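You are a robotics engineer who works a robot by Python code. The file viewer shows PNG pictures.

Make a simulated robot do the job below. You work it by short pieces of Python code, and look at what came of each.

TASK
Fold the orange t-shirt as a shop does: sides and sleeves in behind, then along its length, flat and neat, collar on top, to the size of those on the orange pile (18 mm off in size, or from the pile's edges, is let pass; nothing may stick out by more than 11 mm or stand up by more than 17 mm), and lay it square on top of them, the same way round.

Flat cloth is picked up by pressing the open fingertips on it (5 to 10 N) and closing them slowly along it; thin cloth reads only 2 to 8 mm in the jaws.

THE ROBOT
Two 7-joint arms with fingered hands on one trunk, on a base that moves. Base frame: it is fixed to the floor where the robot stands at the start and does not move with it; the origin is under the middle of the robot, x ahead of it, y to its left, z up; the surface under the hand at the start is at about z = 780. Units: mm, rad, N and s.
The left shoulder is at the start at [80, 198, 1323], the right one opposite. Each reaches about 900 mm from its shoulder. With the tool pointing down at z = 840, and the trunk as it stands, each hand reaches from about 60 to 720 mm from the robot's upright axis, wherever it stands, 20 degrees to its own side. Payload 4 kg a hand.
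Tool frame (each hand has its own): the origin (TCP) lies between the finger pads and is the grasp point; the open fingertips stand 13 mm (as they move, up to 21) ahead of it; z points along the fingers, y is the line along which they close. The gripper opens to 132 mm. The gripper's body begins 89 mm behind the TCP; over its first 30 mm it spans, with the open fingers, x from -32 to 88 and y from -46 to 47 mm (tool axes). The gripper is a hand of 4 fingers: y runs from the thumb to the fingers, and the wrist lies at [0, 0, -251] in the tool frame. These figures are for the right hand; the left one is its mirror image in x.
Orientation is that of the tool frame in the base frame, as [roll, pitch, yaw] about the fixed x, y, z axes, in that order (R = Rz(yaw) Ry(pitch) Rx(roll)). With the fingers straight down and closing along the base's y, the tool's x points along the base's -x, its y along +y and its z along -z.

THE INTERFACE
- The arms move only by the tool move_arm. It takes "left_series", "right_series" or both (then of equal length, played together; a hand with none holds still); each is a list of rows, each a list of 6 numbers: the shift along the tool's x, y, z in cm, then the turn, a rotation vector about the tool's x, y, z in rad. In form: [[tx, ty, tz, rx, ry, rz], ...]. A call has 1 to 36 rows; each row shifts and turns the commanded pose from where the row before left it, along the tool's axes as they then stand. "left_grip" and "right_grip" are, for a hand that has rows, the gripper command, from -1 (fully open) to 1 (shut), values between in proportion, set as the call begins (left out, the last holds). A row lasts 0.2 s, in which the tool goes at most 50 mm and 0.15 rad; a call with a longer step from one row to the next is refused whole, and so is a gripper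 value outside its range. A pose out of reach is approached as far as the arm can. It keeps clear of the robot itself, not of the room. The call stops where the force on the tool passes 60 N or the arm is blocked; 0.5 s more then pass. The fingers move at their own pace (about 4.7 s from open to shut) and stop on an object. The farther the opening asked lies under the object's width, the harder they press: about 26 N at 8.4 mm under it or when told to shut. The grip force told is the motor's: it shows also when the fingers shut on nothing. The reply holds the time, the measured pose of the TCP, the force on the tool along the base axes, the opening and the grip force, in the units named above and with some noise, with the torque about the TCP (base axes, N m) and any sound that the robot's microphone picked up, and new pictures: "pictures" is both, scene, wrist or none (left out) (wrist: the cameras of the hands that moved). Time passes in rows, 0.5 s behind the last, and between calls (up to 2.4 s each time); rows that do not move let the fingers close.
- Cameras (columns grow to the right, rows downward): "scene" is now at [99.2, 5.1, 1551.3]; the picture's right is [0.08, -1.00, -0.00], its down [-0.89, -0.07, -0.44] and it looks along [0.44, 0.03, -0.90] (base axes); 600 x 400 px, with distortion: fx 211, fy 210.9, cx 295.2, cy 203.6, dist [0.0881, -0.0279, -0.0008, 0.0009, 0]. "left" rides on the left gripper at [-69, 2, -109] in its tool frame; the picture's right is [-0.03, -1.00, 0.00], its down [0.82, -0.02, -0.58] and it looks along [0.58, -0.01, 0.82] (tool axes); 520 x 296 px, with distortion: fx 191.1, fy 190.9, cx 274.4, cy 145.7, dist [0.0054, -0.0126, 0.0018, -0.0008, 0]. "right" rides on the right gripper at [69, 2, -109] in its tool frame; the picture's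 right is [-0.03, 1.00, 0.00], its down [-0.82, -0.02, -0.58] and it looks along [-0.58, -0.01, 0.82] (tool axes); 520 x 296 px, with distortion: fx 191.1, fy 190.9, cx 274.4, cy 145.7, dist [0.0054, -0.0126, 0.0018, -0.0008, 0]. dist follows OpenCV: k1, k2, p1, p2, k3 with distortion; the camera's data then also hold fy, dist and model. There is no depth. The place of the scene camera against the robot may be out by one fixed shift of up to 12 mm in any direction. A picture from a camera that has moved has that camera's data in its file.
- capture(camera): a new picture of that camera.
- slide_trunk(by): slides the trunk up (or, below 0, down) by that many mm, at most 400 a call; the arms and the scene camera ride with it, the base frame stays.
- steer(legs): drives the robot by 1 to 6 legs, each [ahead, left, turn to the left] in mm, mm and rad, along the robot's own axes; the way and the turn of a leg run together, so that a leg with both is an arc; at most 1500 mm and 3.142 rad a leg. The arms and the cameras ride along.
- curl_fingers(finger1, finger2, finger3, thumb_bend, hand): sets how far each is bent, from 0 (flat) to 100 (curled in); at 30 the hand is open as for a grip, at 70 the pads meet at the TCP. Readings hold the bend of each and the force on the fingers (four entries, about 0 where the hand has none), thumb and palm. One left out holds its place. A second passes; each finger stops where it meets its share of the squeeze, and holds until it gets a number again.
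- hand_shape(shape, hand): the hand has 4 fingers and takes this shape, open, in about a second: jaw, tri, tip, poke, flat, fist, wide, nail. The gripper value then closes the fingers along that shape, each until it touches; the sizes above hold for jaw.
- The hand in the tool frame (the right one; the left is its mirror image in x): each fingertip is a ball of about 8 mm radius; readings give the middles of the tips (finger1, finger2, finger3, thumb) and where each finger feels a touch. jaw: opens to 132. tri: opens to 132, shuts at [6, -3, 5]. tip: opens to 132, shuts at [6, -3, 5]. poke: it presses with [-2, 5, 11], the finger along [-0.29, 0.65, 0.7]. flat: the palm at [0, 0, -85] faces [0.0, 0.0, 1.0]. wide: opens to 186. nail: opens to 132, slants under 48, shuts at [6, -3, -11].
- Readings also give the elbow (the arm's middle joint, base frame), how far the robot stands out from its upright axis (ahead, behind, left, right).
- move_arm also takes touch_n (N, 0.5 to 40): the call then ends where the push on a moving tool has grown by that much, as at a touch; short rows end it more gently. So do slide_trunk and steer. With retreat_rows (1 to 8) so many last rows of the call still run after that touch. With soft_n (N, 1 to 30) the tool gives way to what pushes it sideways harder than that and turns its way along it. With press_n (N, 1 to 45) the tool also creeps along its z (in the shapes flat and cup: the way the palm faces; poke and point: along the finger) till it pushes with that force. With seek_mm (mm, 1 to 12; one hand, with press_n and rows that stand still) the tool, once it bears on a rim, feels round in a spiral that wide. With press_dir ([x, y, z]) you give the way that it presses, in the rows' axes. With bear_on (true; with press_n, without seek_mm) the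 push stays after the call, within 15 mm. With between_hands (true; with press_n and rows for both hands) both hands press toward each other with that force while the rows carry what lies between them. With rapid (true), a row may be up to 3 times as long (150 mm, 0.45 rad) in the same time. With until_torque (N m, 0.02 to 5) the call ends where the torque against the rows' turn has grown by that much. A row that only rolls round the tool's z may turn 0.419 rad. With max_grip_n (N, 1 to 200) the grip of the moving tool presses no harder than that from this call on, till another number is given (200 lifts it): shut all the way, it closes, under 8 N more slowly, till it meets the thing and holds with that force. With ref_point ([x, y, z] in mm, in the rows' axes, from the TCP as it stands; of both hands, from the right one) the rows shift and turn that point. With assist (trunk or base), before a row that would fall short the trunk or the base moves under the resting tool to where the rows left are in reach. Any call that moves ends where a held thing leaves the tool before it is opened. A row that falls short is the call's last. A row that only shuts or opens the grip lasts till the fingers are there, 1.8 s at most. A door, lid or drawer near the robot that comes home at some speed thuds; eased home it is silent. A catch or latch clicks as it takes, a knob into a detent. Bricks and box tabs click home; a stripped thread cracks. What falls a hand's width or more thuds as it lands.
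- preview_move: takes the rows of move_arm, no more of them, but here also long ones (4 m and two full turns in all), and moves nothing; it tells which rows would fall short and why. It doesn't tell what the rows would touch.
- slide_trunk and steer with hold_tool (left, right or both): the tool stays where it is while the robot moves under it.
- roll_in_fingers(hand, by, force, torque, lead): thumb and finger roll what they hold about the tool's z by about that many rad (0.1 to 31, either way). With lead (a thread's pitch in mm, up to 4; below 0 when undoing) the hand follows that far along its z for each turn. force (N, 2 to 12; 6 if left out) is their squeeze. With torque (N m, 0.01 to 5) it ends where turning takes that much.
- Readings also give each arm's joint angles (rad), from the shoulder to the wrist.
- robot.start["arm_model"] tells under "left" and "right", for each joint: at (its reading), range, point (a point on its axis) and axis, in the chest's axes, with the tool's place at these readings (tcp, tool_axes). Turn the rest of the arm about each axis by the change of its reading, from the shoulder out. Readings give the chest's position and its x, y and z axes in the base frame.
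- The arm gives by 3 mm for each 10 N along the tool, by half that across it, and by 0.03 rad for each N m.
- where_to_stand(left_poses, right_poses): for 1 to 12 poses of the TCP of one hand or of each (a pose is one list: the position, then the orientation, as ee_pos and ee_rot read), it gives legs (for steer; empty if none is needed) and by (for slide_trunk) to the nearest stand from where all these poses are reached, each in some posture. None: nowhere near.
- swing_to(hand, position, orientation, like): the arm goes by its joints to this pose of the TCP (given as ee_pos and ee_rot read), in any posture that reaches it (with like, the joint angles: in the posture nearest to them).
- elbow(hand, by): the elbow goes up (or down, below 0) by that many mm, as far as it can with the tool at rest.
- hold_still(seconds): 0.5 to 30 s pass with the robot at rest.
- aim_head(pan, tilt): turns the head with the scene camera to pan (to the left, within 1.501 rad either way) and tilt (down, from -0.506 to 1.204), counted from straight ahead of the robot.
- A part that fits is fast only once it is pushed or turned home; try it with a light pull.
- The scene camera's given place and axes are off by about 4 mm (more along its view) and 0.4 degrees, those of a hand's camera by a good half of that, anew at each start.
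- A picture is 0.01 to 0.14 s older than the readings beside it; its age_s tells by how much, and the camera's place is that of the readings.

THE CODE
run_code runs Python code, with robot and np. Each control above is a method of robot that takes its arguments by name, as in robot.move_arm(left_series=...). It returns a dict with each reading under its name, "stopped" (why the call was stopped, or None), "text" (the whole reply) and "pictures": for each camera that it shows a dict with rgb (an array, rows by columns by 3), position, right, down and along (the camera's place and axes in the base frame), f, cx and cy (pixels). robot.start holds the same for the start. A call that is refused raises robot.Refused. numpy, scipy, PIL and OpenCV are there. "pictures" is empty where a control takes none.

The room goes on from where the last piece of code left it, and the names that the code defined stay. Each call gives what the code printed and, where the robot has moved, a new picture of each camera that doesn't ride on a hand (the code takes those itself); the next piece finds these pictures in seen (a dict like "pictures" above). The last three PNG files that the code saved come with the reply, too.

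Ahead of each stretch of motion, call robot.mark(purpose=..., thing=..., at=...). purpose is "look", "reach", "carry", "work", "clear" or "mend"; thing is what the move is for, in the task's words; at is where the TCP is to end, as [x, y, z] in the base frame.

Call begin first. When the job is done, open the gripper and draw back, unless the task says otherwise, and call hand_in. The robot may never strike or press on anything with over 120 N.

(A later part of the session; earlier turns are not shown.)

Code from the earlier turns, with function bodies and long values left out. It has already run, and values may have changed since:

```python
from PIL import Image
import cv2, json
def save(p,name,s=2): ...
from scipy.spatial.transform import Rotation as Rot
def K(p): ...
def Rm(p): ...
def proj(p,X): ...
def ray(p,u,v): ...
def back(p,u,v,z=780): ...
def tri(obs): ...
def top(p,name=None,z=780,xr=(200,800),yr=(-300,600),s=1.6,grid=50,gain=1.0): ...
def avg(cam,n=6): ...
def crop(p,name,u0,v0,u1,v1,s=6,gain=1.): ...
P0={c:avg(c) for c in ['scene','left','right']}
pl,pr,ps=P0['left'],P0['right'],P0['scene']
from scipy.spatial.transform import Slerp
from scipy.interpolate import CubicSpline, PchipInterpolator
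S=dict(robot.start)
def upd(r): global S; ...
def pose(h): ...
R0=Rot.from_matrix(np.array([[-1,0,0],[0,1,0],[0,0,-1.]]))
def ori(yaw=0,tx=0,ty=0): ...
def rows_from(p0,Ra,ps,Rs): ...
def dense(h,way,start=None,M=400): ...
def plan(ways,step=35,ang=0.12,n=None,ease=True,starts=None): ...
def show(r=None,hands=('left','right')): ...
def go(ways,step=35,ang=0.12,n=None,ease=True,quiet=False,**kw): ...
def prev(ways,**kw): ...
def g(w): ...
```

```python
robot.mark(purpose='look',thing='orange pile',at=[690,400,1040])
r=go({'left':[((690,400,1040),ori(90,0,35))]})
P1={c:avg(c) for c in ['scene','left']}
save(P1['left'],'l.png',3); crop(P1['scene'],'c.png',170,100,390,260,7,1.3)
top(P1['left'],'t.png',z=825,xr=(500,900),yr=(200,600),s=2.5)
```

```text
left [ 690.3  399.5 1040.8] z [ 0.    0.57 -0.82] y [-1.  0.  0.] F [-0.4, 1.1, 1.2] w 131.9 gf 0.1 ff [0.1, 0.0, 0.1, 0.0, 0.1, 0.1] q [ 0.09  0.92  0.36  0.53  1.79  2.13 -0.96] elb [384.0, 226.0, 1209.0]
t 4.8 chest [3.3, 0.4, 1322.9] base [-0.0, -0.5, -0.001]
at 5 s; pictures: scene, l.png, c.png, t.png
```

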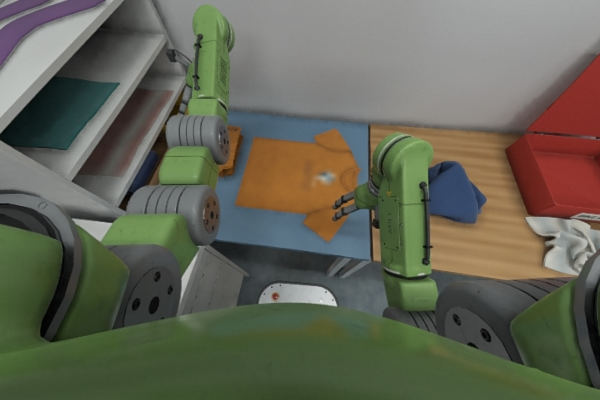

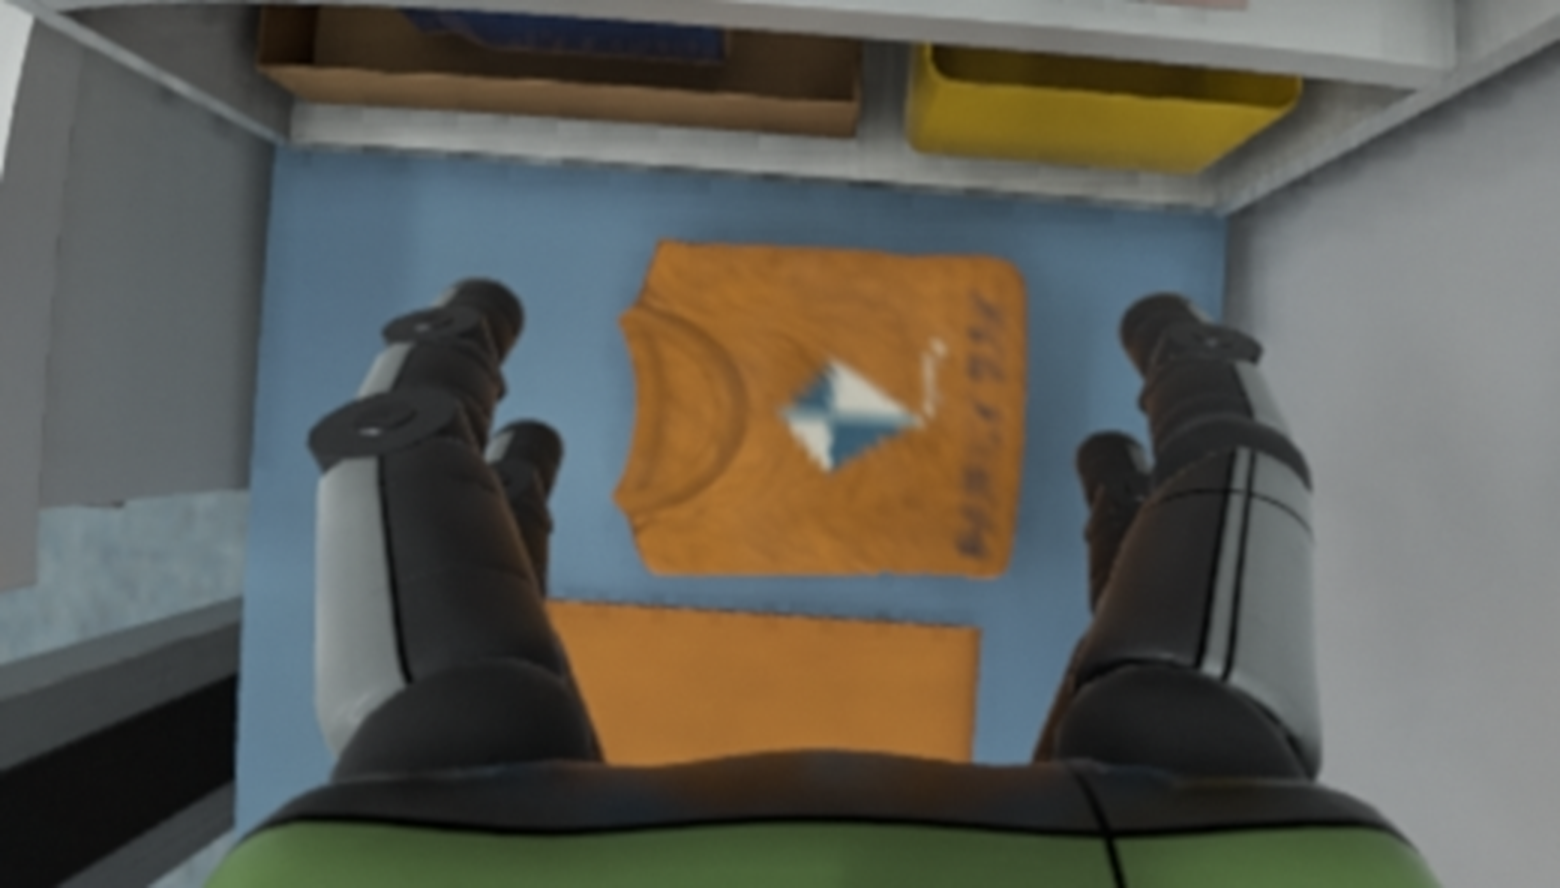

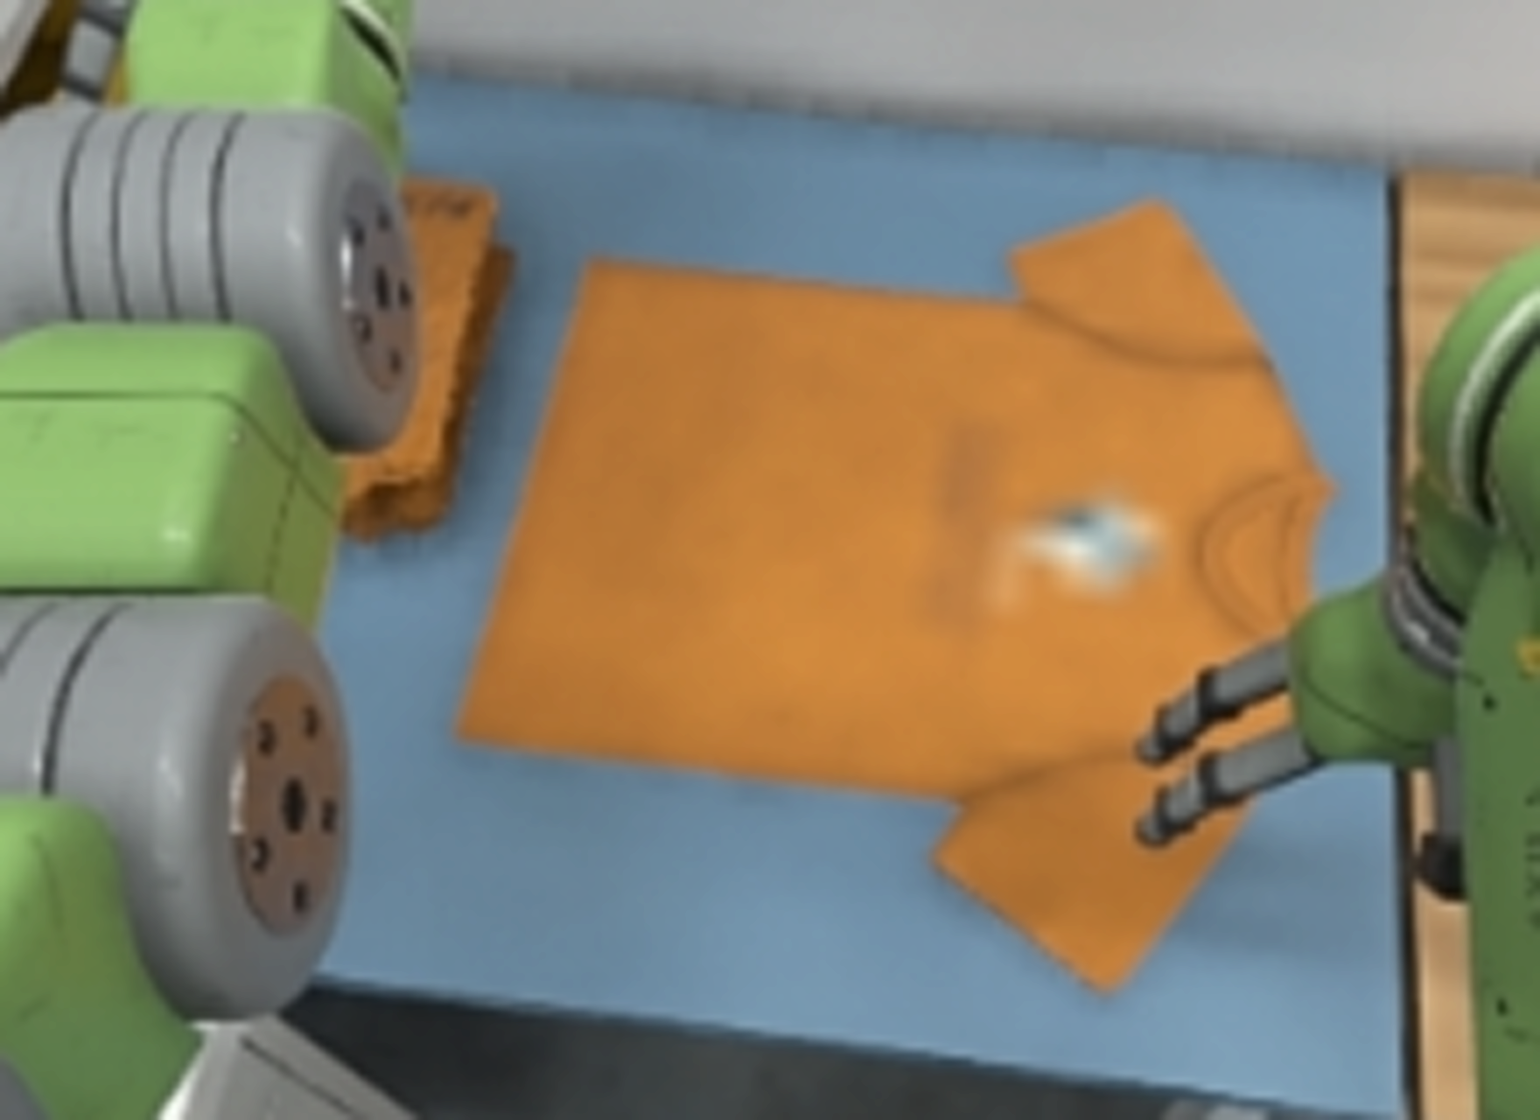

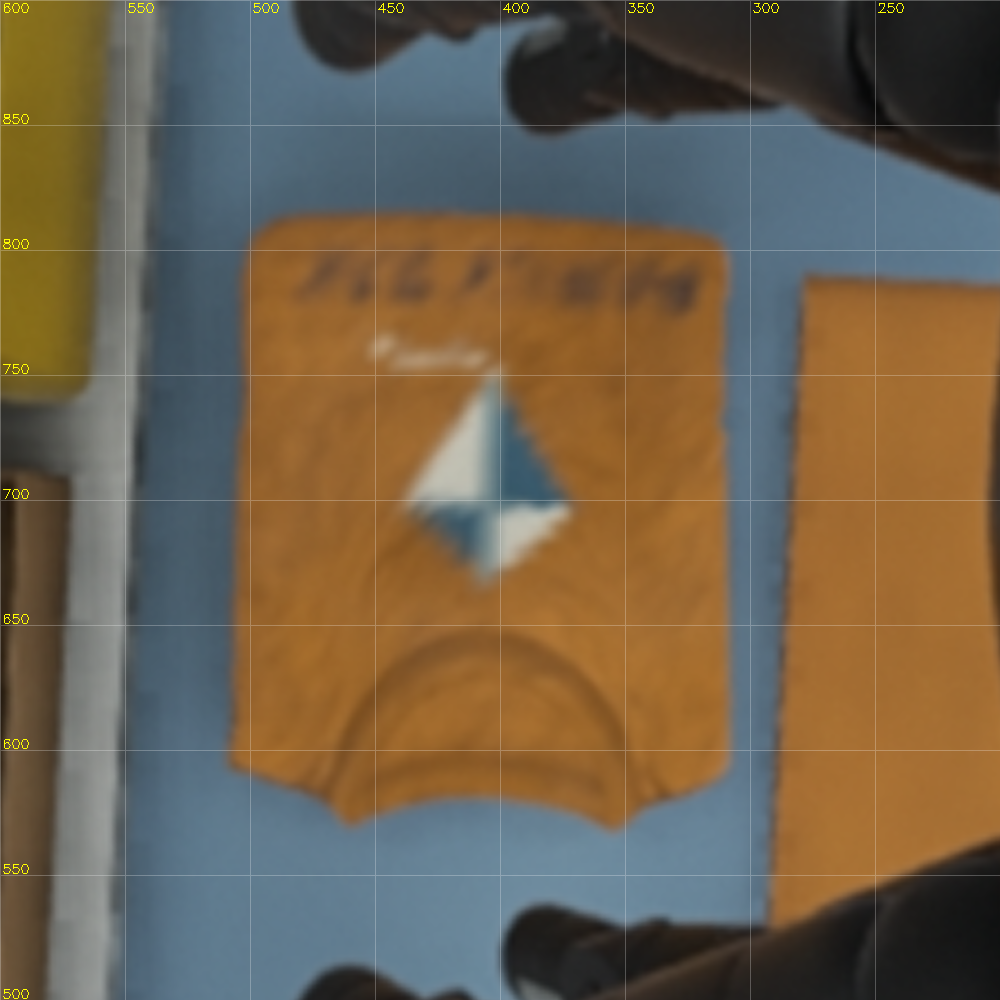

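```python
P1['left']=avg('left',16); P1['right']=avg('right',16); P1['scene']=avg('scene',12)
a=top(P1['left'],z=825,xr=(560,830),yr=(290,520),s=3.4,grid=0,gain=1.3)[::-1,::-1]
b=top(P1['right'],z=782,xr=(485,715),yr=(-240,30),s=3.4,grid=0); b=np.rot90(b)
h=min(a.shape[0],b.shape[0])
Image.fromarray(np.hstack([a[:h],b[:h]])).save('cmp.png')
top(P1['scene'],'ts.png',xr=(250,1000),yr=(-300,600),s=1.6,gain=1.2)
```

```text
at 5 s; pictures: cmp.png, ts.png
```

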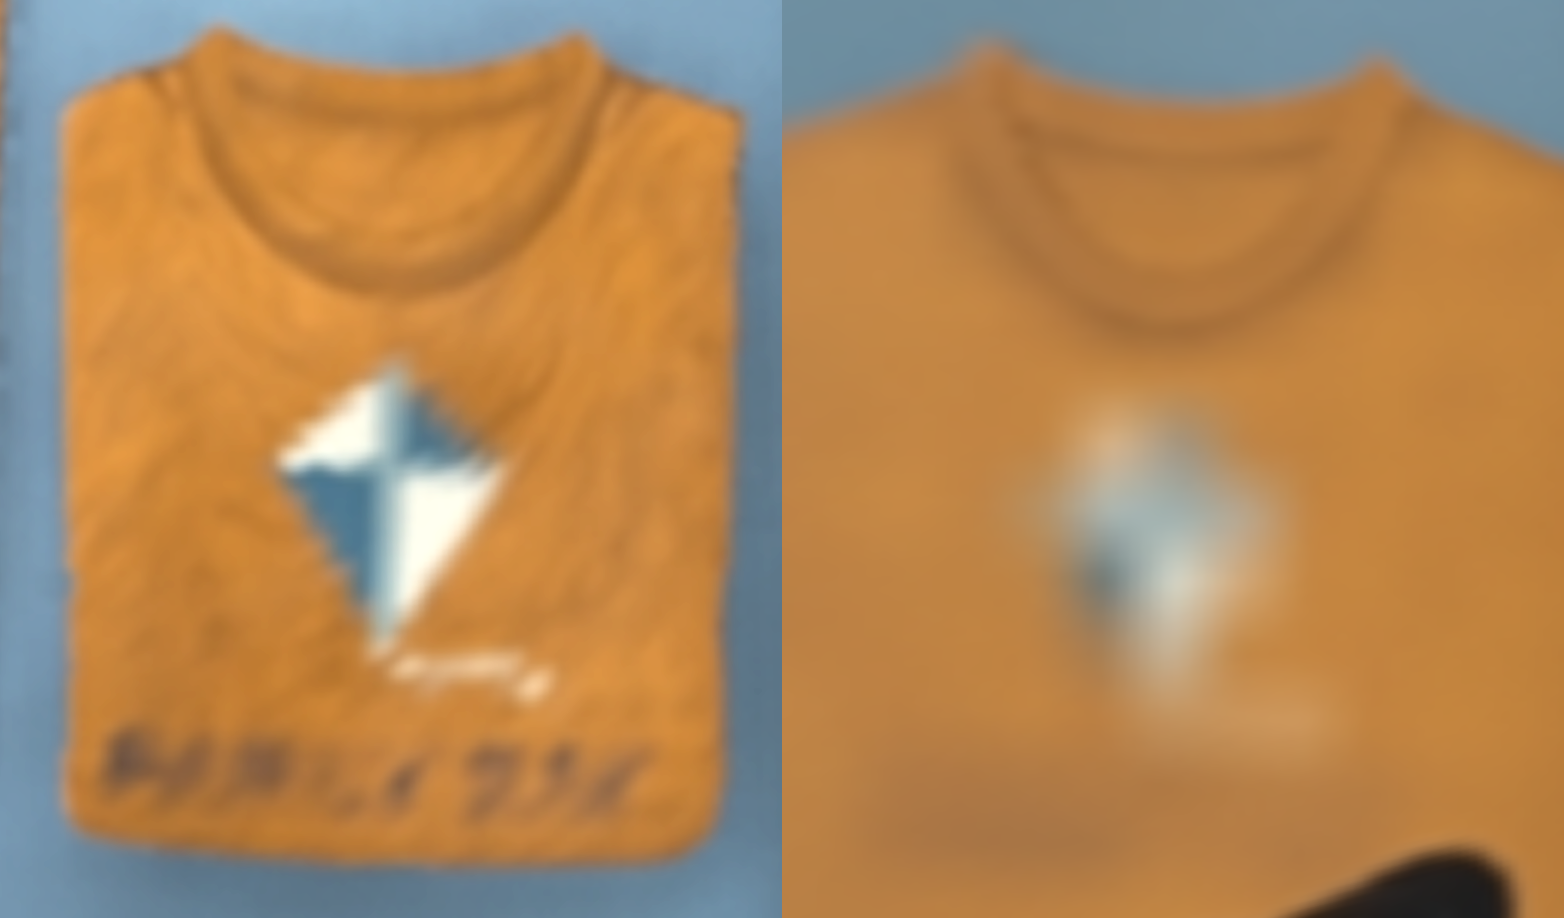

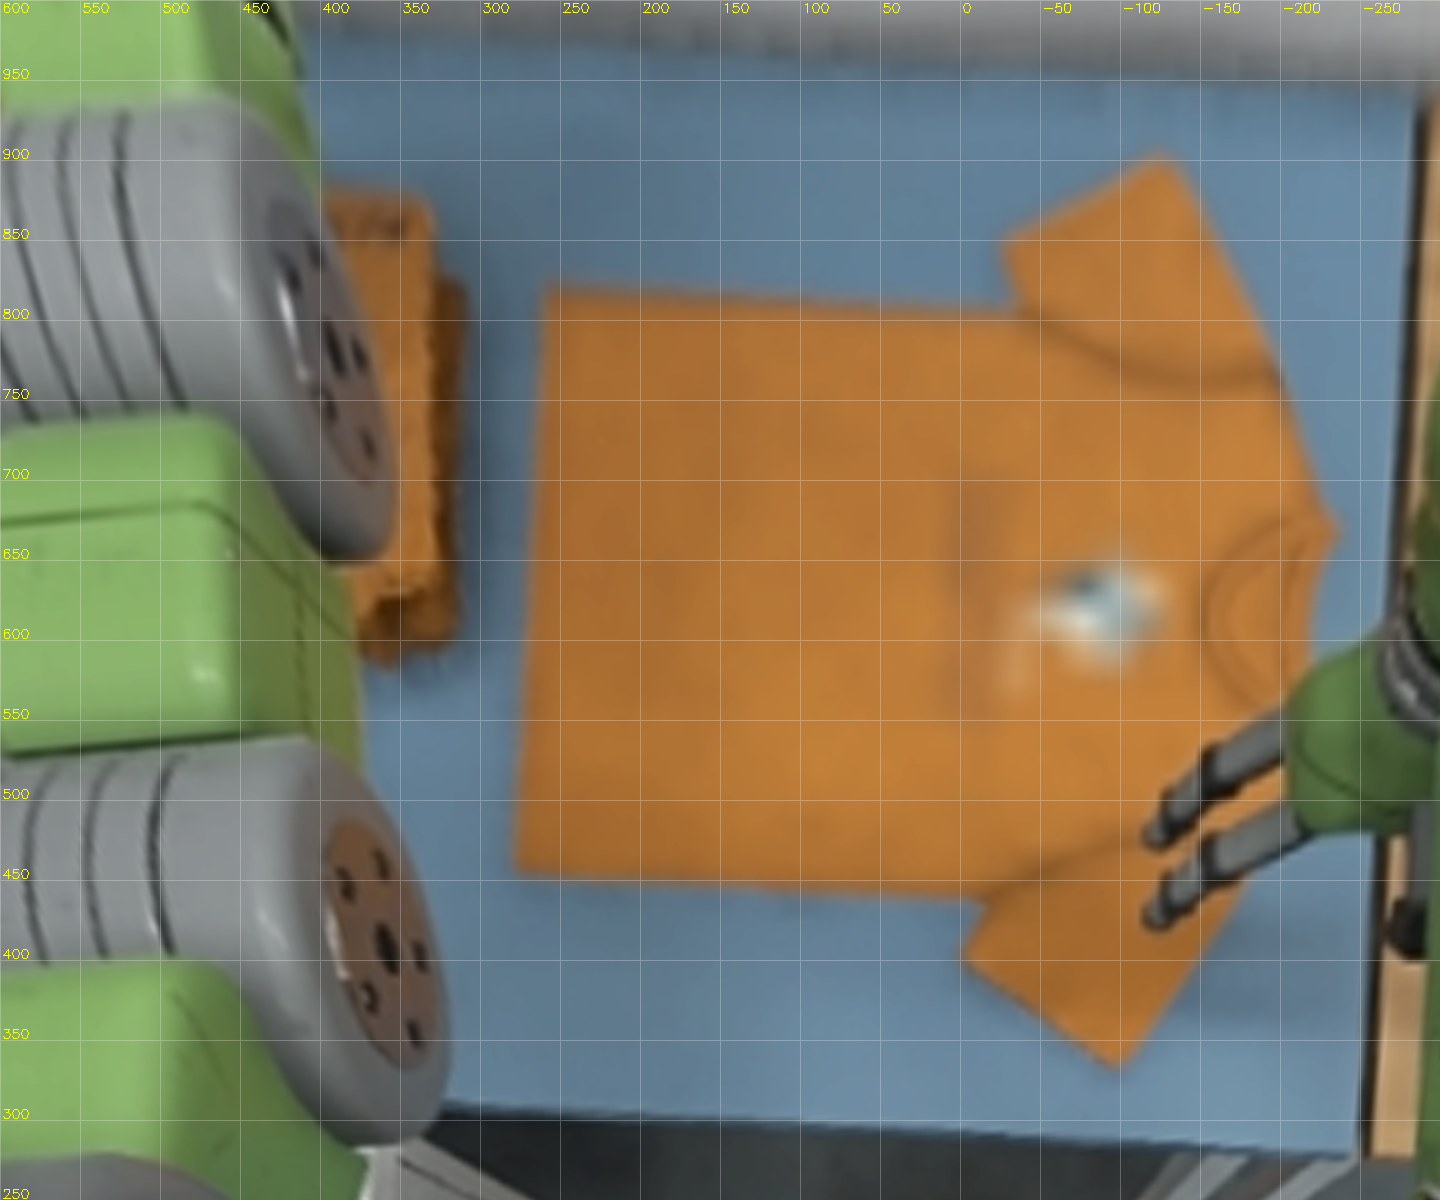

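```python
from scipy.optimize import least_squares
AM=robot.start['arm_model']
def fk(h,q,full=False):
    m=AM[h]; R=np.eye(3); t=np.zeros(3); pts=[]
    for i in range(7):
        a=np.array(m['axis'][i]);a=a/np.linalg.norm(a);p=np.array(m['point'][i])
        pts.append(R@p+t)
        Ri=Rot.from_rotvec(a*(q[i]-m['at'][i])).as_matrix()
        t=R@(p-Ri@p)+t; R=R@Ri
    T=R@np.array(m['tcp'])+t; A=R@np.array(m['tool_axes']).T
    return (T,A,pts) if full else (T,A)
def ik(h,pos,R,base=(0,0,0),cz=1323,q0=None,tries=1):
    Rb=Rot.from_euler('z',base[2]); pc=Rb.inv().apply(np.array(pos,float)-[base[0],base[1],cz]); Rc=Rb.inv()*R
    lo,hi=np.array(AM[h]['range']).T; lo=lo+.03; hi=hi-.03
    q0=np.clip(np.array(S[h+'_joint angles']) if q0 is None else q0,lo+1e-3,hi-1e-3); best=None
    rng=np.random.default_rng(0)
    for k in range(tries):
        qs=q0 if k==0 else rng.uniform(lo,hi)
        def f(q):
            T,A=fk(h,q); return np.r_[T-pc,200*(Rot.from_matrix(A)*Rc.inv()).as_rotvec(),0.5*(q-qs)]
        s=least_squares(f,qs,bounds=(lo,hi),max_nfev=60); e=np.linalg.norm(s.fun[:6])
        if best is None or e<best[0]: best=(e,s.x)
        if e<1: break
    return best
print(fk('left',S['left_joint angles'])[0]+S['chest position'],S['left_ee_pos'])
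for h,y in (('left',255),('right',-165)):
  for cz in (1323,1223,1123):
    print(h,cz,[(x,round(ik(h,(x,y,800),ori(90),cz=cz,q0=np.array([0,.5,.5,.8,1.8,2.7,-1.1]))[0])) for x in (600,630,660,690,720,750)],
      [(x,round(ik(h,(x,y,1180),ori(90),cz=cz,q0=np.array([0,.5,.5,.8,1.8,2.7,-1.1]),tries=3)[0])) for x in (300,350,400,500)])
pl,pr,ps=P1['left'],P1['right'],P1['scene']
crop(pr,'a.png',430,150,520,260,10,1.2);crop(ps,'b.png',180,110,260,190,12,1.3);crop(P0['scene'],'c.png',180,110,260,190,12,1.3)
```

```text
[ 690.03536337  399.23596031 1042.53867555] [690.3, 399.5, 1040.8]
left 1323 [(600, 0), (630, 0), (660, 0), (690, 16), (720, 34), (750, 53)] [(300, 121), (350, 109), (400, 111), (500, 76)]
left 1223 [(600, 0), (630, 0), (660, 0), (690, 0), (720, 12), (750, 31)] [(300, 137), (350, 162), (400, 164), (500, 110)]
left 1123 [(600, 0), (630, 0), (660, 0), (690, 0), (720, 0), (750, 19)] [(300, 137), (350, 163), (400, 188), (500, 135)]
right 1323 [(600, 0), (630, 0), (660, 0), (690, 15), (720, 33), (750, 52)] [(300, 123), (350, 109), (400, 111), (500, 79)]
right 1223 [(600, 0), (630, 0), (660, 0), (690, 0), (720, 11), (750, 30)] [(300, 125), (350, 159), (400, 164), (500, 112)]
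right 1123 [(600, 0), (630, 0), (660, 0), (690, 0), (720, 0), (750, 18)] [(300, 124), (350, 155), (400, 185), (500, 137)]
at 5 s; pictures: a.png, b.png, c.png
```

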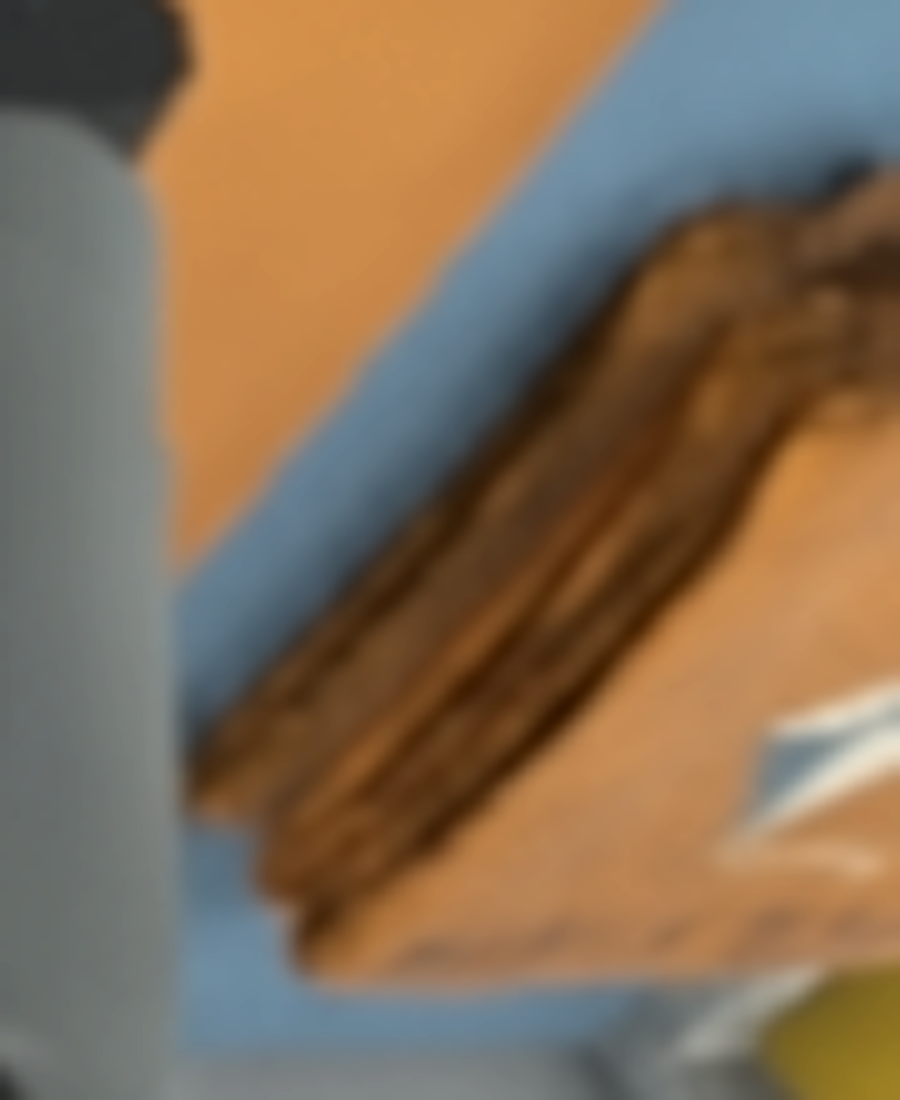

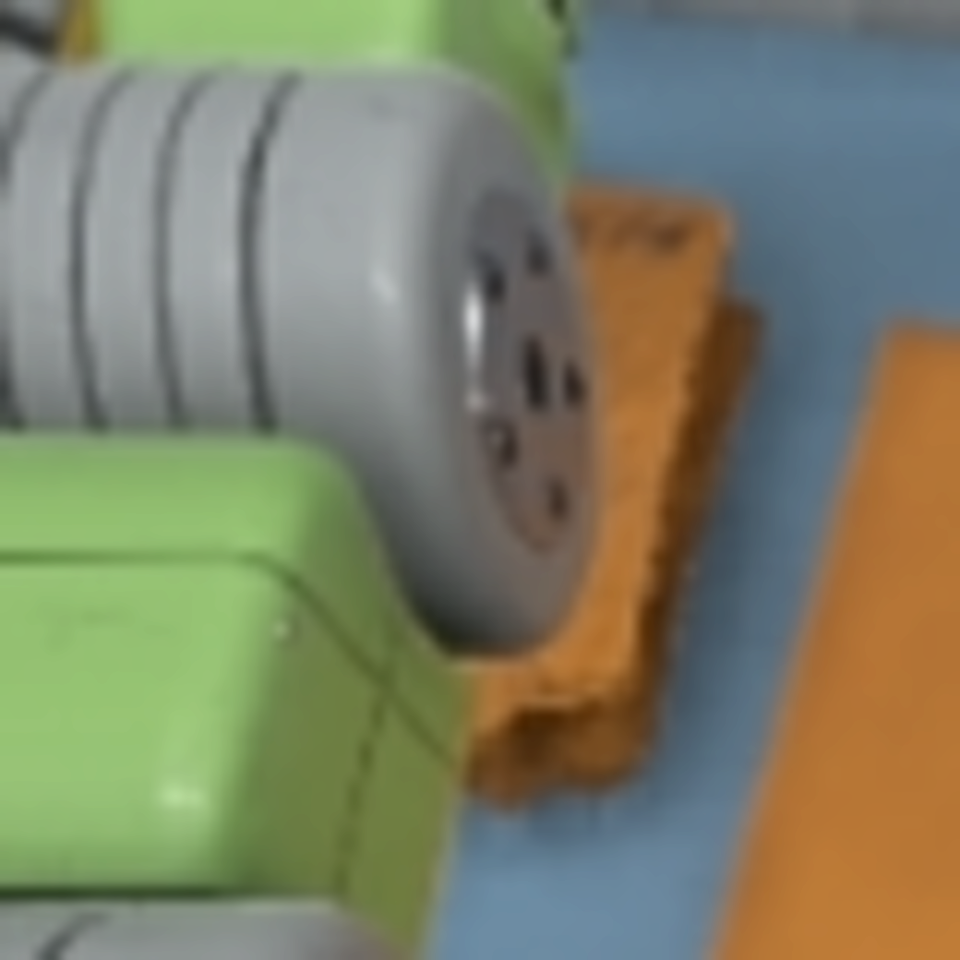

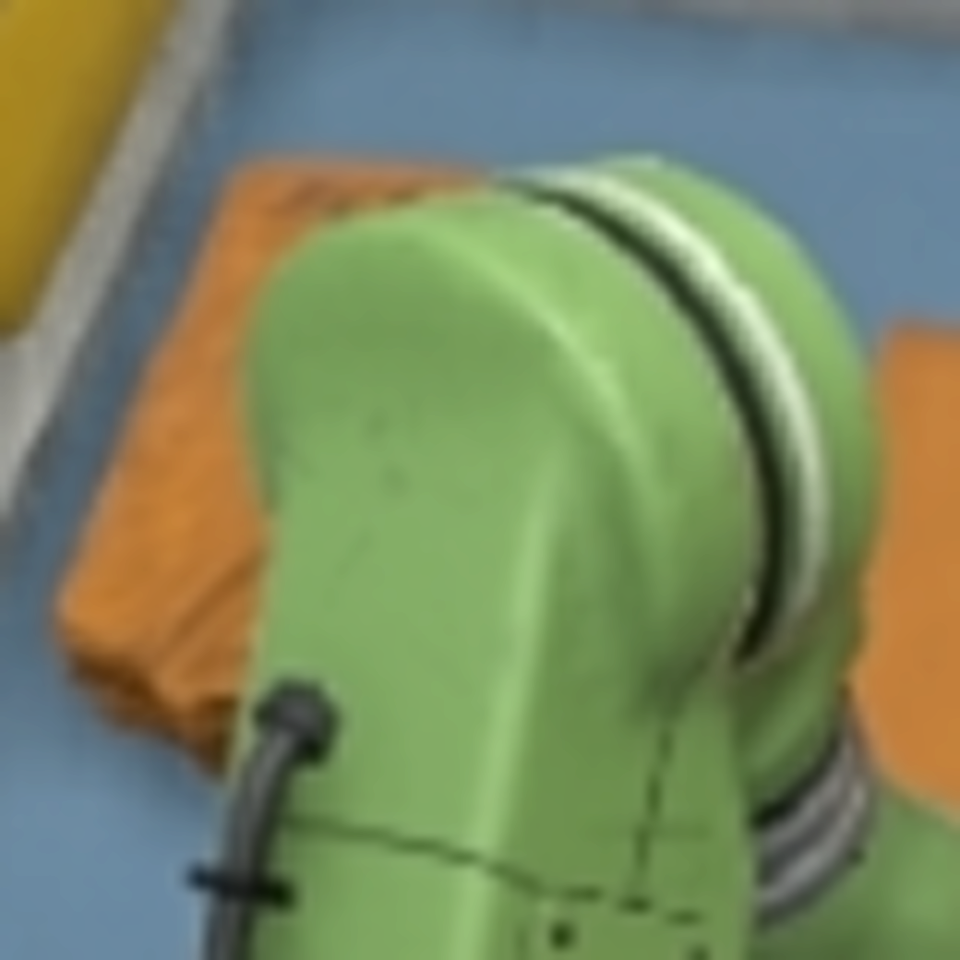

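```python
print(tri([(pr,506.0,223.3),(pl,833/3-.33,473/3-.33)]))
print(tri([(pr,503.0,233.3),(pl,922/3-.33,421/3-.33)]))
print('tail end',tri([(pr,430+87.5-.5,150+86-.5),(pl,940/3-.33,345/3-.33)]))
def omask(im):
    im=im.astype(float); return (im[...,0]-im[...,2])
def outline(p,z,xr,yr,s=2,thr=20):
    im=top(p,z=z,xr=xr,yr=yr,s=s,grid=0); m=(omask(im)>thr).astype(np.uint8)
    cs,_=cv2.findContours(m,cv2.RETR_EXTERNAL,cv2.CHAIN_APPROX_NONE); c=max(cs,key=cv2.contourArea)
    a=cv2.approxPolyDP(c,2.0*s,True)[:,0]
    return np.stack([xr[1]-a[:,1]/s,yr[1]-a[:,0]/s],1)
print('scene',outline(ps,782,(300,930),(-245,295)).round().tolist())
print('right',outline(pr,782,(300,930),(-245,295),thr=30).round().tolist())
print('left',outline(pl,782,(300,930),(100,295)).round().tolist())
print('left0',outline(P0['left'],782,(300,930),(-200,295)).round().tolist())
for z in (820,830,840): print(z,outline(pl,z,(540,850),(300,540)).round().tolist())
top(pr,'tr.png',z=782,xr=(280,930),yr=(-260,320),s=1.8)
```

```text
(array([697.46797118, 372.59569072, 837.75196861]), [array([-0.9,  0.5]), array([-1. , -0.8])])
(array([748.81807079, 403.96990936, 833.84477451]), [array([-1. ,  0.7]), array([-1.2, -0.9])])
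tail end (array([758.00559536, 448.14390901, 837.18727786]), [array([-1. ,  0.6]), array([-1.2, -0.9])])
scene [[894.0, -135.0], [899.0, -126.0], [899.0, -119.0], [850.0, -30.0], [840.0, -26.0], [810.0, -32.0], [806.0, -26.0], [808.0, 56.0], [819.0, 245.0], [816.0, 256.0], [796.0, 262.0], [465.0, 278.0], [455.0, 275.0], [448.0, 226.0], [436.0, -6.0], [430.0, -13.0], [405.0, -2.0], [394.0, -7.0], [335.0, -90.0], [334.0, -101.0], [342.0, -110.0], [428.0, -168.0], [450.0, -177.0], [452.0, -173.0], [446.0, -158.0], [422.0, -126.0], [424.0, -118.0], [432.0, -120.0], [449.0, -130.0], [473.0, -155.0], [496.0, -202.0], [508.0, -210.0], [522.0, -207.0], [524.0, -197.0], [498.0, -155.0], [473.0, -129.0], [473.0, -121.0], [480.0, -119.0], [499.0, -130.0], [528.0, -156.0], [550.0, -194.0], [552.0, -208.0], [546.0, -210.0], [548.0, -213.0], [547.0, -210.0], [552.0, -212.0], [549.0, -214.0], [552.0, -216.0], [548.0, -216.0], [551.0, -216.0], [548.0, -218.0], [552.0, -220.0], [548.0, -221.0], [550.0, -224.0], [563.0, -228.0], [568.0, -233.0], [570.0, -226.0], [576.0, -228.0], [590.0, -220.0], [611.0, -219.0], [644.0, -226.0], [661.0, -234.0], [672.0, -234.0], [690.0, -224.0], [798.0, -186.0]]
right [[882.0, -101.0], [850.0, -48.0], [838.0, -19.0], [826.0, -16.0], [798.0, -26.0], [788.0, -22.0], [792.0, 62.0], [798.0, 72.0], [810.0, 79.0], [788.0, 83.0], [702.0, 79.0], [684.0, 67.0], [599.0, 41.0], [573.0, 38.0], [532.0, 16.0], [522.0, 13.0], [509.0, 15.0], [504.0, 21.0], [504.0, 40.0], [514.0, 58.0], [506.0, 58.0], [484.0, 48.0], [477.0, 40.0], [462.0, 36.0], [428.0, 12.0], [425.0, -7.0], [422.0, -10.0], [394.0, 6.0], [388.0, 4.0], [324.0, -88.0], [331.0, -102.0], [414.0, -158.0], [440.0, -174.0], [519.0, -207.0], [536.0, -221.0], [542.0, -222.0], [566.0, -212.0], [596.0, -210.0], [630.0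, -215.0], [652.0, -226.0], [657.0, -226.0], [676.0, -214.0], [782.0, -176.0], [874.0, -127.0], [881.0, -120.0]]
left [[801.0, 160.0], [793.0, 162.0], [794.0, 166.0], [800.0, 164.0], [797.0, 168.0], [802.0, 258.0], [800.0, 264.0], [516.0, 280.0], [506.0, 282.0], [500.0, 294.0], [497.0, 289.0], [503.0, 269.0], [522.0, 242.0], [526.0, 226.0], [540.0, 194.0], [544.0, 172.0], [537.0, 168.0], [541.0, 165.0], [572.0, 164.0], [613.0, 150.0], [638.0, 147.0], [657.0, 152.0], [678.0, 154.0], [674.0, 154.0], [685.0, 161.0], [689.0, 174.0], [706.0, 178.0], [735.0, 171.0], [735.0, 168.0], [742.0, 163.0], [740.0, 156.0], [746.0, 157.0], [748.0, 153.0], [757.0, 150.0], [762.0, 146.0], [764.0, 148.0], [771.0, 147.0], [791.0, 156.0], [794.0, 154.0], [792.0, 160.0]]
left0 [[445.0, -172.0], [456.0, -166.0], [443.0, -46.0], [434.0, 188.0], [423.0, -8.0], [420.0, -8.0], [388.0, 6.0], [334.0, -68.0], [323.0, -90.0], [334.0, -102.0]]
820 [[810.0, 497.0], [803.0, 502.0], [790.0, 506.0], [744.0, 504.0], [708.0, 508.0], [593.0, 510.0], [580.0, 474.0], [568.0, 462.0], [578.0, 428.0], [579.0, 398.0], [566.0, 353.0], [576.0, 340.0], [588.0, 311.0], [598.0, 306.0], [732.0, 310.0], [797.0, 308.0], [804.0, 310.0], [810.0, 324.0], [816.0, 390.0], [816.0, 477.0]]
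830 [[807.0, 494.0], [789.0, 502.0], [741.0, 501.0], [596.0, 506.0], [582.0, 471.0], [572.0, 460.0], [582.0, 428.0], [582.0, 405.0], [578.0, 374.0], [570.0, 354.0], [579.0, 342.0], [590.0, 314.0], [601.0, 309.0], [730.0, 313.0], [794.0, 310.0], [800.0, 312.0], [806.0, 326.0], [813.0, 392.0], [812.0, 479.0]]
840 [[805.0, 489.0], [800.0, 494.0], [785.0, 499.0], [734.0, 498.0], [598.0, 503.0], [586.0, 470.0], [576.0, 458.0], [584.0, 428.0], [586.0, 400.0], [580.0, 374.0], [574.0, 356.0], [582.0, 344.0], [594.0, 316.0], [604.0, 312.0], [728.0, 315.0], [787.0, 312.0], [798.0, 315.0], [803.0, 328.0], [809.0, 386.0], [809.0, 476.0]]
at 5 s; pictures: tr.png
```

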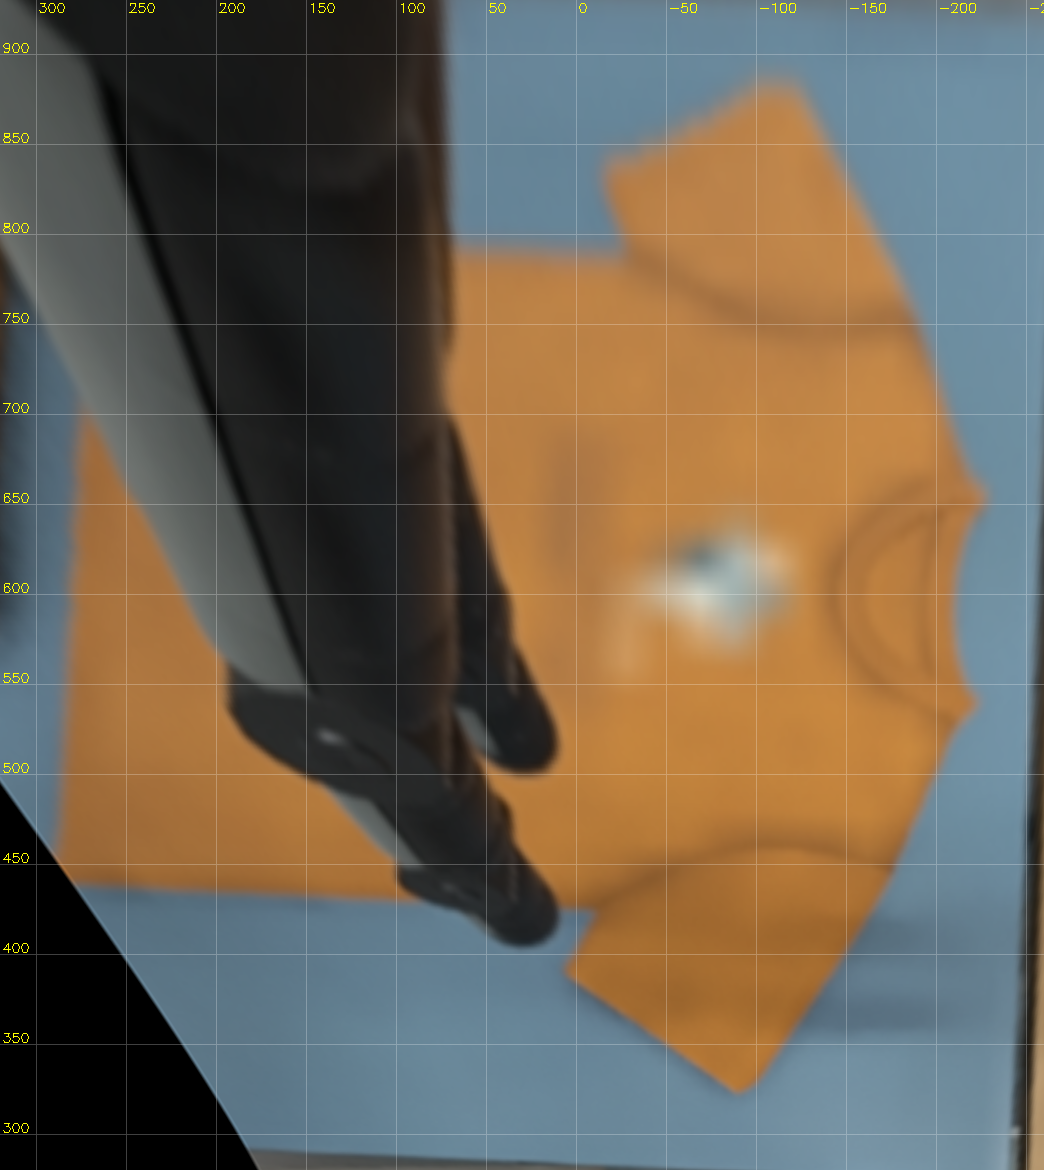

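```python
import time
t0=time.time()
for cz in (1323,1425):
  print('cz',cz)
  for x in (300,350,400,450,500):
    row=[]
    for tx in (0,15,30,45,60):
        q=np.array([0.1,-.6,1.4,1.4,1.8,2.7,-1.1]); zmax=None
        for z in range(900,1301,20):
            e,q=ik('left',(x,245,z),ori(90,tx),cz=cz,q0=q)
            if e<1.5: zmax=z
            elif zmax: break
        row.append(zmax)
    print(x,row)
print(time.time()-t0)
crop(P1['scene'],'b.png',150,200,400,330,6,1.5)
```

```text
cz 1323
300 [960, 1020, 1100, None, None]
350 [960, 1040, 1120, 1220, 1280]
400 [980, 1040, 1120, 1220, 1300]
450 [980, 1060, 1140, 1220, 1300]
500 [1020, 1080, 1160, 1260, 1300]
cz 1425
300 [1060, 1120, 1200, None, None]
350 [1080, 1160, 1220, 1300, None]
400 [1080, 1140, 1240, 1300, 1300]
450 [1080, 1160, 1240, 1300, 1300]
500 [1120, 1180, 1260, 1300, 1060]
25.01651954650879
at 5 s; pictures: b.png
```

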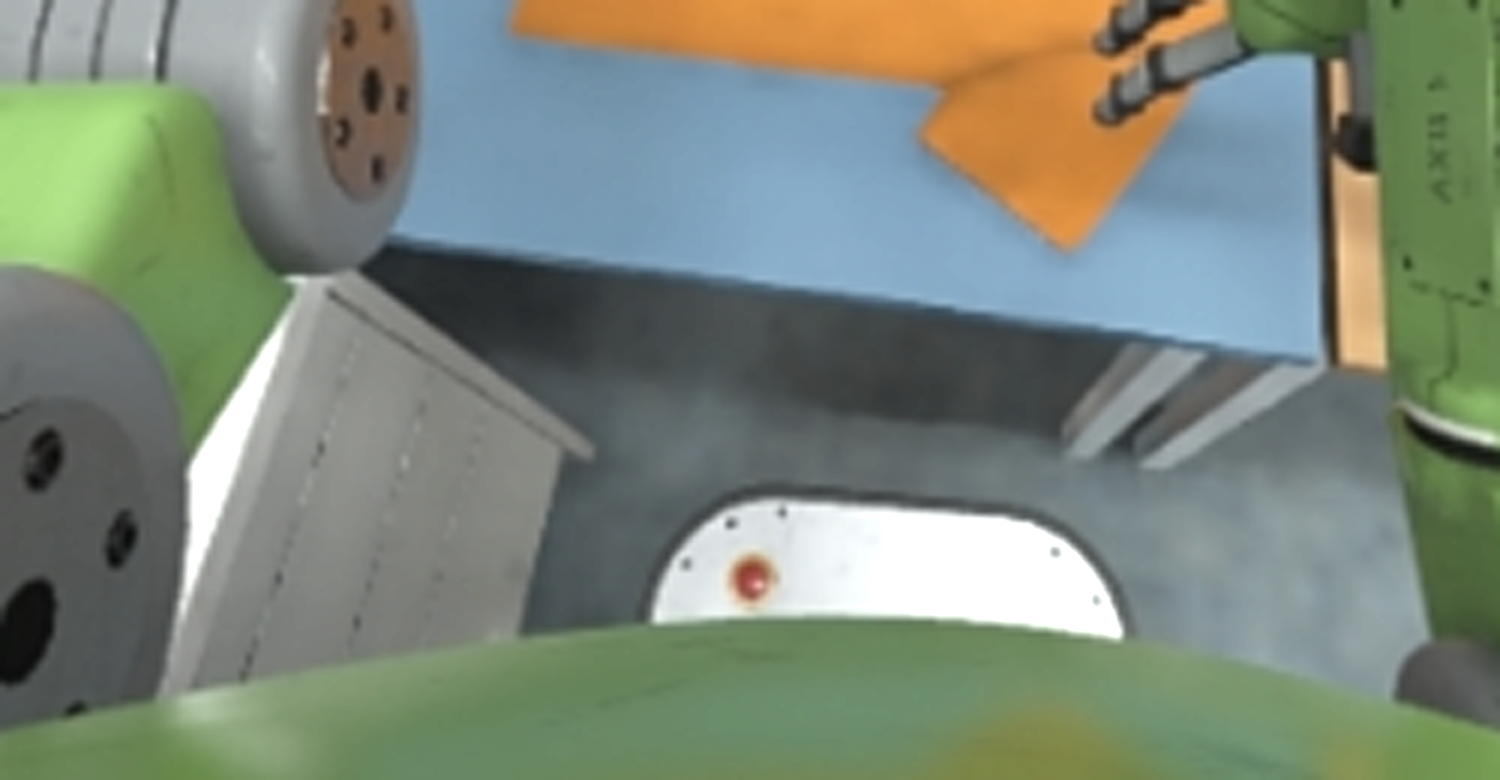

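```python
C0=np.array([596,-225.]); u=np.array([0.049,0.9988]); n=np.array([0.9988,-0.049]); YAW=87.2
def st(s,t): return C0+s*u+t*n
PR,PL=st(64,100),st(472,100); print(PR,PL)
def W(P,dx,z,tx,dy=0): return (np.r_[P+dx*n+dy*u,z],ori(YAW,tx))
path=[(0,860,0),(0,797,0),(5,900,12),(40,1040,35),(120,1175,58),(40,1110,55),(-120,980,48),(-260,850,42),(-325,808,40)]
for h,Pp in (('left',PL),('right',PR)):
    q=np.array([0,.9,.3,.5,1.8,2.7,-1.1])
    for dx,z,tx in path:
        p,R=W(Pp,dx,z,tx); e,q=ik(h,p,R,base=(80,20,0),q0=q); print(h,p.round(),round(e,1),q.round(2))
```

```text
[ 699.016  -165.9768] [719.008  241.5336]
left [719. 242. 860.] 0.0 [ 0.04  0.66  0.19  0.85  2.42  2.1  -0.81]
left [719. 242. 797.] 0.0 [ 0.04  0.75  0.04  0.71  2.58  1.81 -0.66]
left [724. 241. 900.] 0.0 [ 0.05  0.43  0.34  1.14  2.43  2.11 -0.82]
left [ 759.  240. 1040.] 0.0 [ 0.05  0.33  0.49  1.46  2.48  2.05 -0.78]
left [ 839.  236. 1175.] 0.0 [ 0.04  0.49  0.45  1.47  2.67  1.67 -0.58]
left [ 759.  240. 1110.] 0.0 [ 0.06  0.19  0.49  1.74  2.65  1.75 -0.63]
left [599. 247. 980.] 0.0 [ 0.12 -0.34  0.38  2.16  2.74  1.63 -0.63]
left [459. 254. 850.] 14.0 [ 0.12 -0.52 -0.21  2.46  2.83  1.2  -0.48]
left [394. 257. 808.] 21.7 [ 0.08 -0.71 -0.21  2.41  2.83  0.94 -0.31]
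right [ 699. -166.  860.] 0.0 [-0.02  0.56  0.23  0.97  2.37  2.2  -0.71]
right [ 699. -166.  797.] 0.0 [-0.02  0.62  0.09  0.86  2.52  1.92 -0.55]
right [ 704. -166.  900.] 0.0 [-0.02  0.36  0.37  1.24  2.37  2.18 -0.69]
right [ 739. -168. 1040.] 0.0 [-0.02  0.27  0.5   1.55  2.41  2.11 -0.66]
right [ 819. -172. 1175.] 0.0 [-0.01  0.44  0.46  1.55  2.6   1.73 -0.48]
right [ 739. -168. 1110.] 0.0 [-0.03  0.14  0.49  1.82  2.56  1.8  -0.5 ]
right [ 579. -160.  980.] 0.0 [-0.07 -0.39  0.35  2.24  2.6   1.63 -0.38]
right [ 439. -153.  850.] 0.0 [-0.21 -0.77  0.1   2.32  2.67  1.1   0.02]
right [ 374. -150.  808.] 0.0 [-0.47 -0.88 -0.01  2.3   2.48  0.96  0.45]
at 5 s; pictures: none, as the robot has not moved
```

```python
robot.mark(purpose='reach',thing='orange t-shirt, far fold line at hem and shoulder',at=[float(PL[0]),float(PL[1]),850])
r=upd(robot.steer(legs=[[80,20,0]])); show(r); print(r['text'][:300])
ways={'left':[W(PL,0,850,0)],'right':[W(PR,0,850,0)]}
prev(ways)
```

```text
left [ 773.5  419.1 1038.5] z [-0.    0.57 -0.82] y [-1.    0.01  0.01] F [0.9, 0.4, 0.5] w 131.9 gf 0.1 ff [0.1, 0.0, 0.1, 0.1, 0.0, 0.1] q [ 0.09  0.92  0.36  0.54  1.79  2.13 -0.96] elb [464.0, 246.0, 1208.0]
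right [ 436.  -139.8  978.1] z [-0.  0. -1.] y [0. 1. 0.] F [-2.4, 1.5, 1.2] w 131.9 gf 0.1 ff [0.0, 0.0, 0.1, 0.0, 0.1, 0.0] q [-0.13 -1.    1.64  1.42  1.85  2.86  0.41] elb [147.0, -179.0, 1120.0]
t 6.5 chest [87.0, 21.4, 1322.8] base [80.0, 21.7, -0.003]
t: 6.5
left_ee_pos: [773.5, 419.1, 1038.5]
left_ee_rot: [3.135, 0.609, -1.58]
left_wrist_force: [0.9, 0.4, 0.5]
left_moment: [0.1, 0.14, -0.07]
left_grip_width: 131.9
left_finger_force: 0.1
left_shape: jaw
left_bend: [30.0, 30.0, 30.0, 30.0]
left_finger forces: [0.1, 0.0, 0.1, 0.1, 0.0, 0.1]
left_fi
17 rows
every row is in reach
left fingertips at the last pose, as now bent (base frame): [[644.0, 263.0, 846.0], [642.0, 227.0, 846.0], [790.0, 220.0, 847.0], [792.0, 256.0, 847.0]]
right fingertips at the last pose, as now bent (base frame): [[622.0, -181.0, 847.0], [623.0, -145.0, 847.0], [771.0, -152.0, 847.0], [769.0, -188.0, 847.0]]
at 7 s; pictures: scene
```

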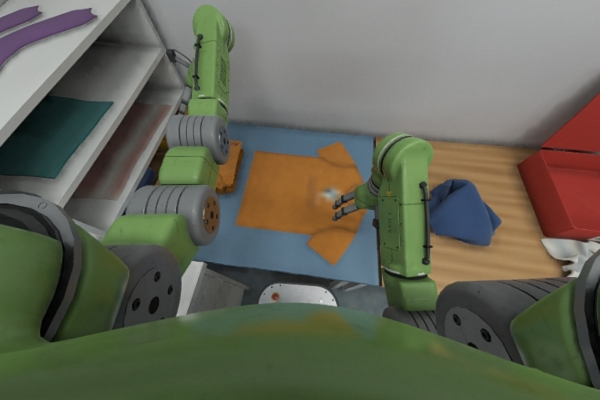

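```python
P2={'left':avg('left',6)}
r=go({'left':[(np.r_[PL+[15,40],930],ori(YAW,0,10)),W(PL,0,850,0)],'right':[((600,-160,920),ori(58)),W(PR,0,850,0)]},left_grip=g(56),right_grip=g(56))
print(S['left_fingertips'],S['right_fingertips'])
P3={c:avg(c) for c in ['scene','left','right']}
a=top(P3['left'],z=782,xr=(520,900),yr=(0,330),s=2.2);b=top(P3['right'],z=782,xr=(520,900),yr=(-270,60),s=2.2)
Image.fromarray(np.hstack([a,b])).save('t.png')
def both(Pp,name,s=2):
    im=np.vstack([Pp['left']['rgb'],Pp['right']['rgb']]); Image.fromarray(cv2.resize(im,None,fx=s,fy=s,interpolation=cv2.INTER_CUBIC)).save(name)
both(P3,'h.png')
for z in (828,): print(z,outline(P2['left'],z,(540,850),(300,540)).round().tolist())
```

```text
left [716.5 241.  852. ] z [ 0.  0. -1.] y [-1.    0.05 -0.  ] F [0.9, 1.5, 1.0] w 55.5 gf 0.1 ff [0.0, 0.0, 0.1, 0.1, 0.1, 0.0] q [ 0.04  0.56  0.37  0.75  2.44  2.07 -0.79] elb [405.0, 228.0, 1107.0]
right [ 696.1 -166.4  852.6] z [ 0.01  0.   -1.  ] y [-1.    0.05 -0.01] F [-0.8, 1.9, 2.6] w 55.9 gf 0.0 ff [0.0, 0.1, 0.0, 0.0, 0.0, 0.0] q [-0.02  0.35  0.79  0.48  2.49  1.98 -0.58] elb [385.0, -173.0, 1126.0]
t 11.1 chest [84.0, 20.2, 1320.6] base [79.5, 21.6, -0.003]
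[[-17.4, 35.0, 5.3], [18.1, 36.6, 4.6], [17.7, -36.2, 4.2], [-18.0, -35.5, 5.4]] [[18.0, 36.1, 5.0], [-17.2, 36.1, 6.1], [-18.1, -36.0, 5.9], [17.7, -36.0, 4.1]]
828 [[806.0, 496.0], [795.0, 503.0], [743.0, 502.0], [712.0, 506.0], [596.0, 507.0], [590.0, 496.0], [596.0, 478.0], [584.0, 450.0], [586.0, 438.0], [580.0, 430.0], [578.0, 420.0], [586.0, 414.0], [598.0, 418.0], [611.0, 416.0], [620.0, 404.0], [612.0, 372.0], [614.0, 357.0], [611.0, 320.0], [605.0, 316.0], [612.0, 302.0], [618.0, 308.0], [702.0, 308.0], [720.0, 312.0], [793.0, 309.0], [800.0, 312.0], [807.0, 329.0], [815.0, 408.0], [814.0, 481.0]]
at 11 s; pictures: scene, t.png, h.png
```

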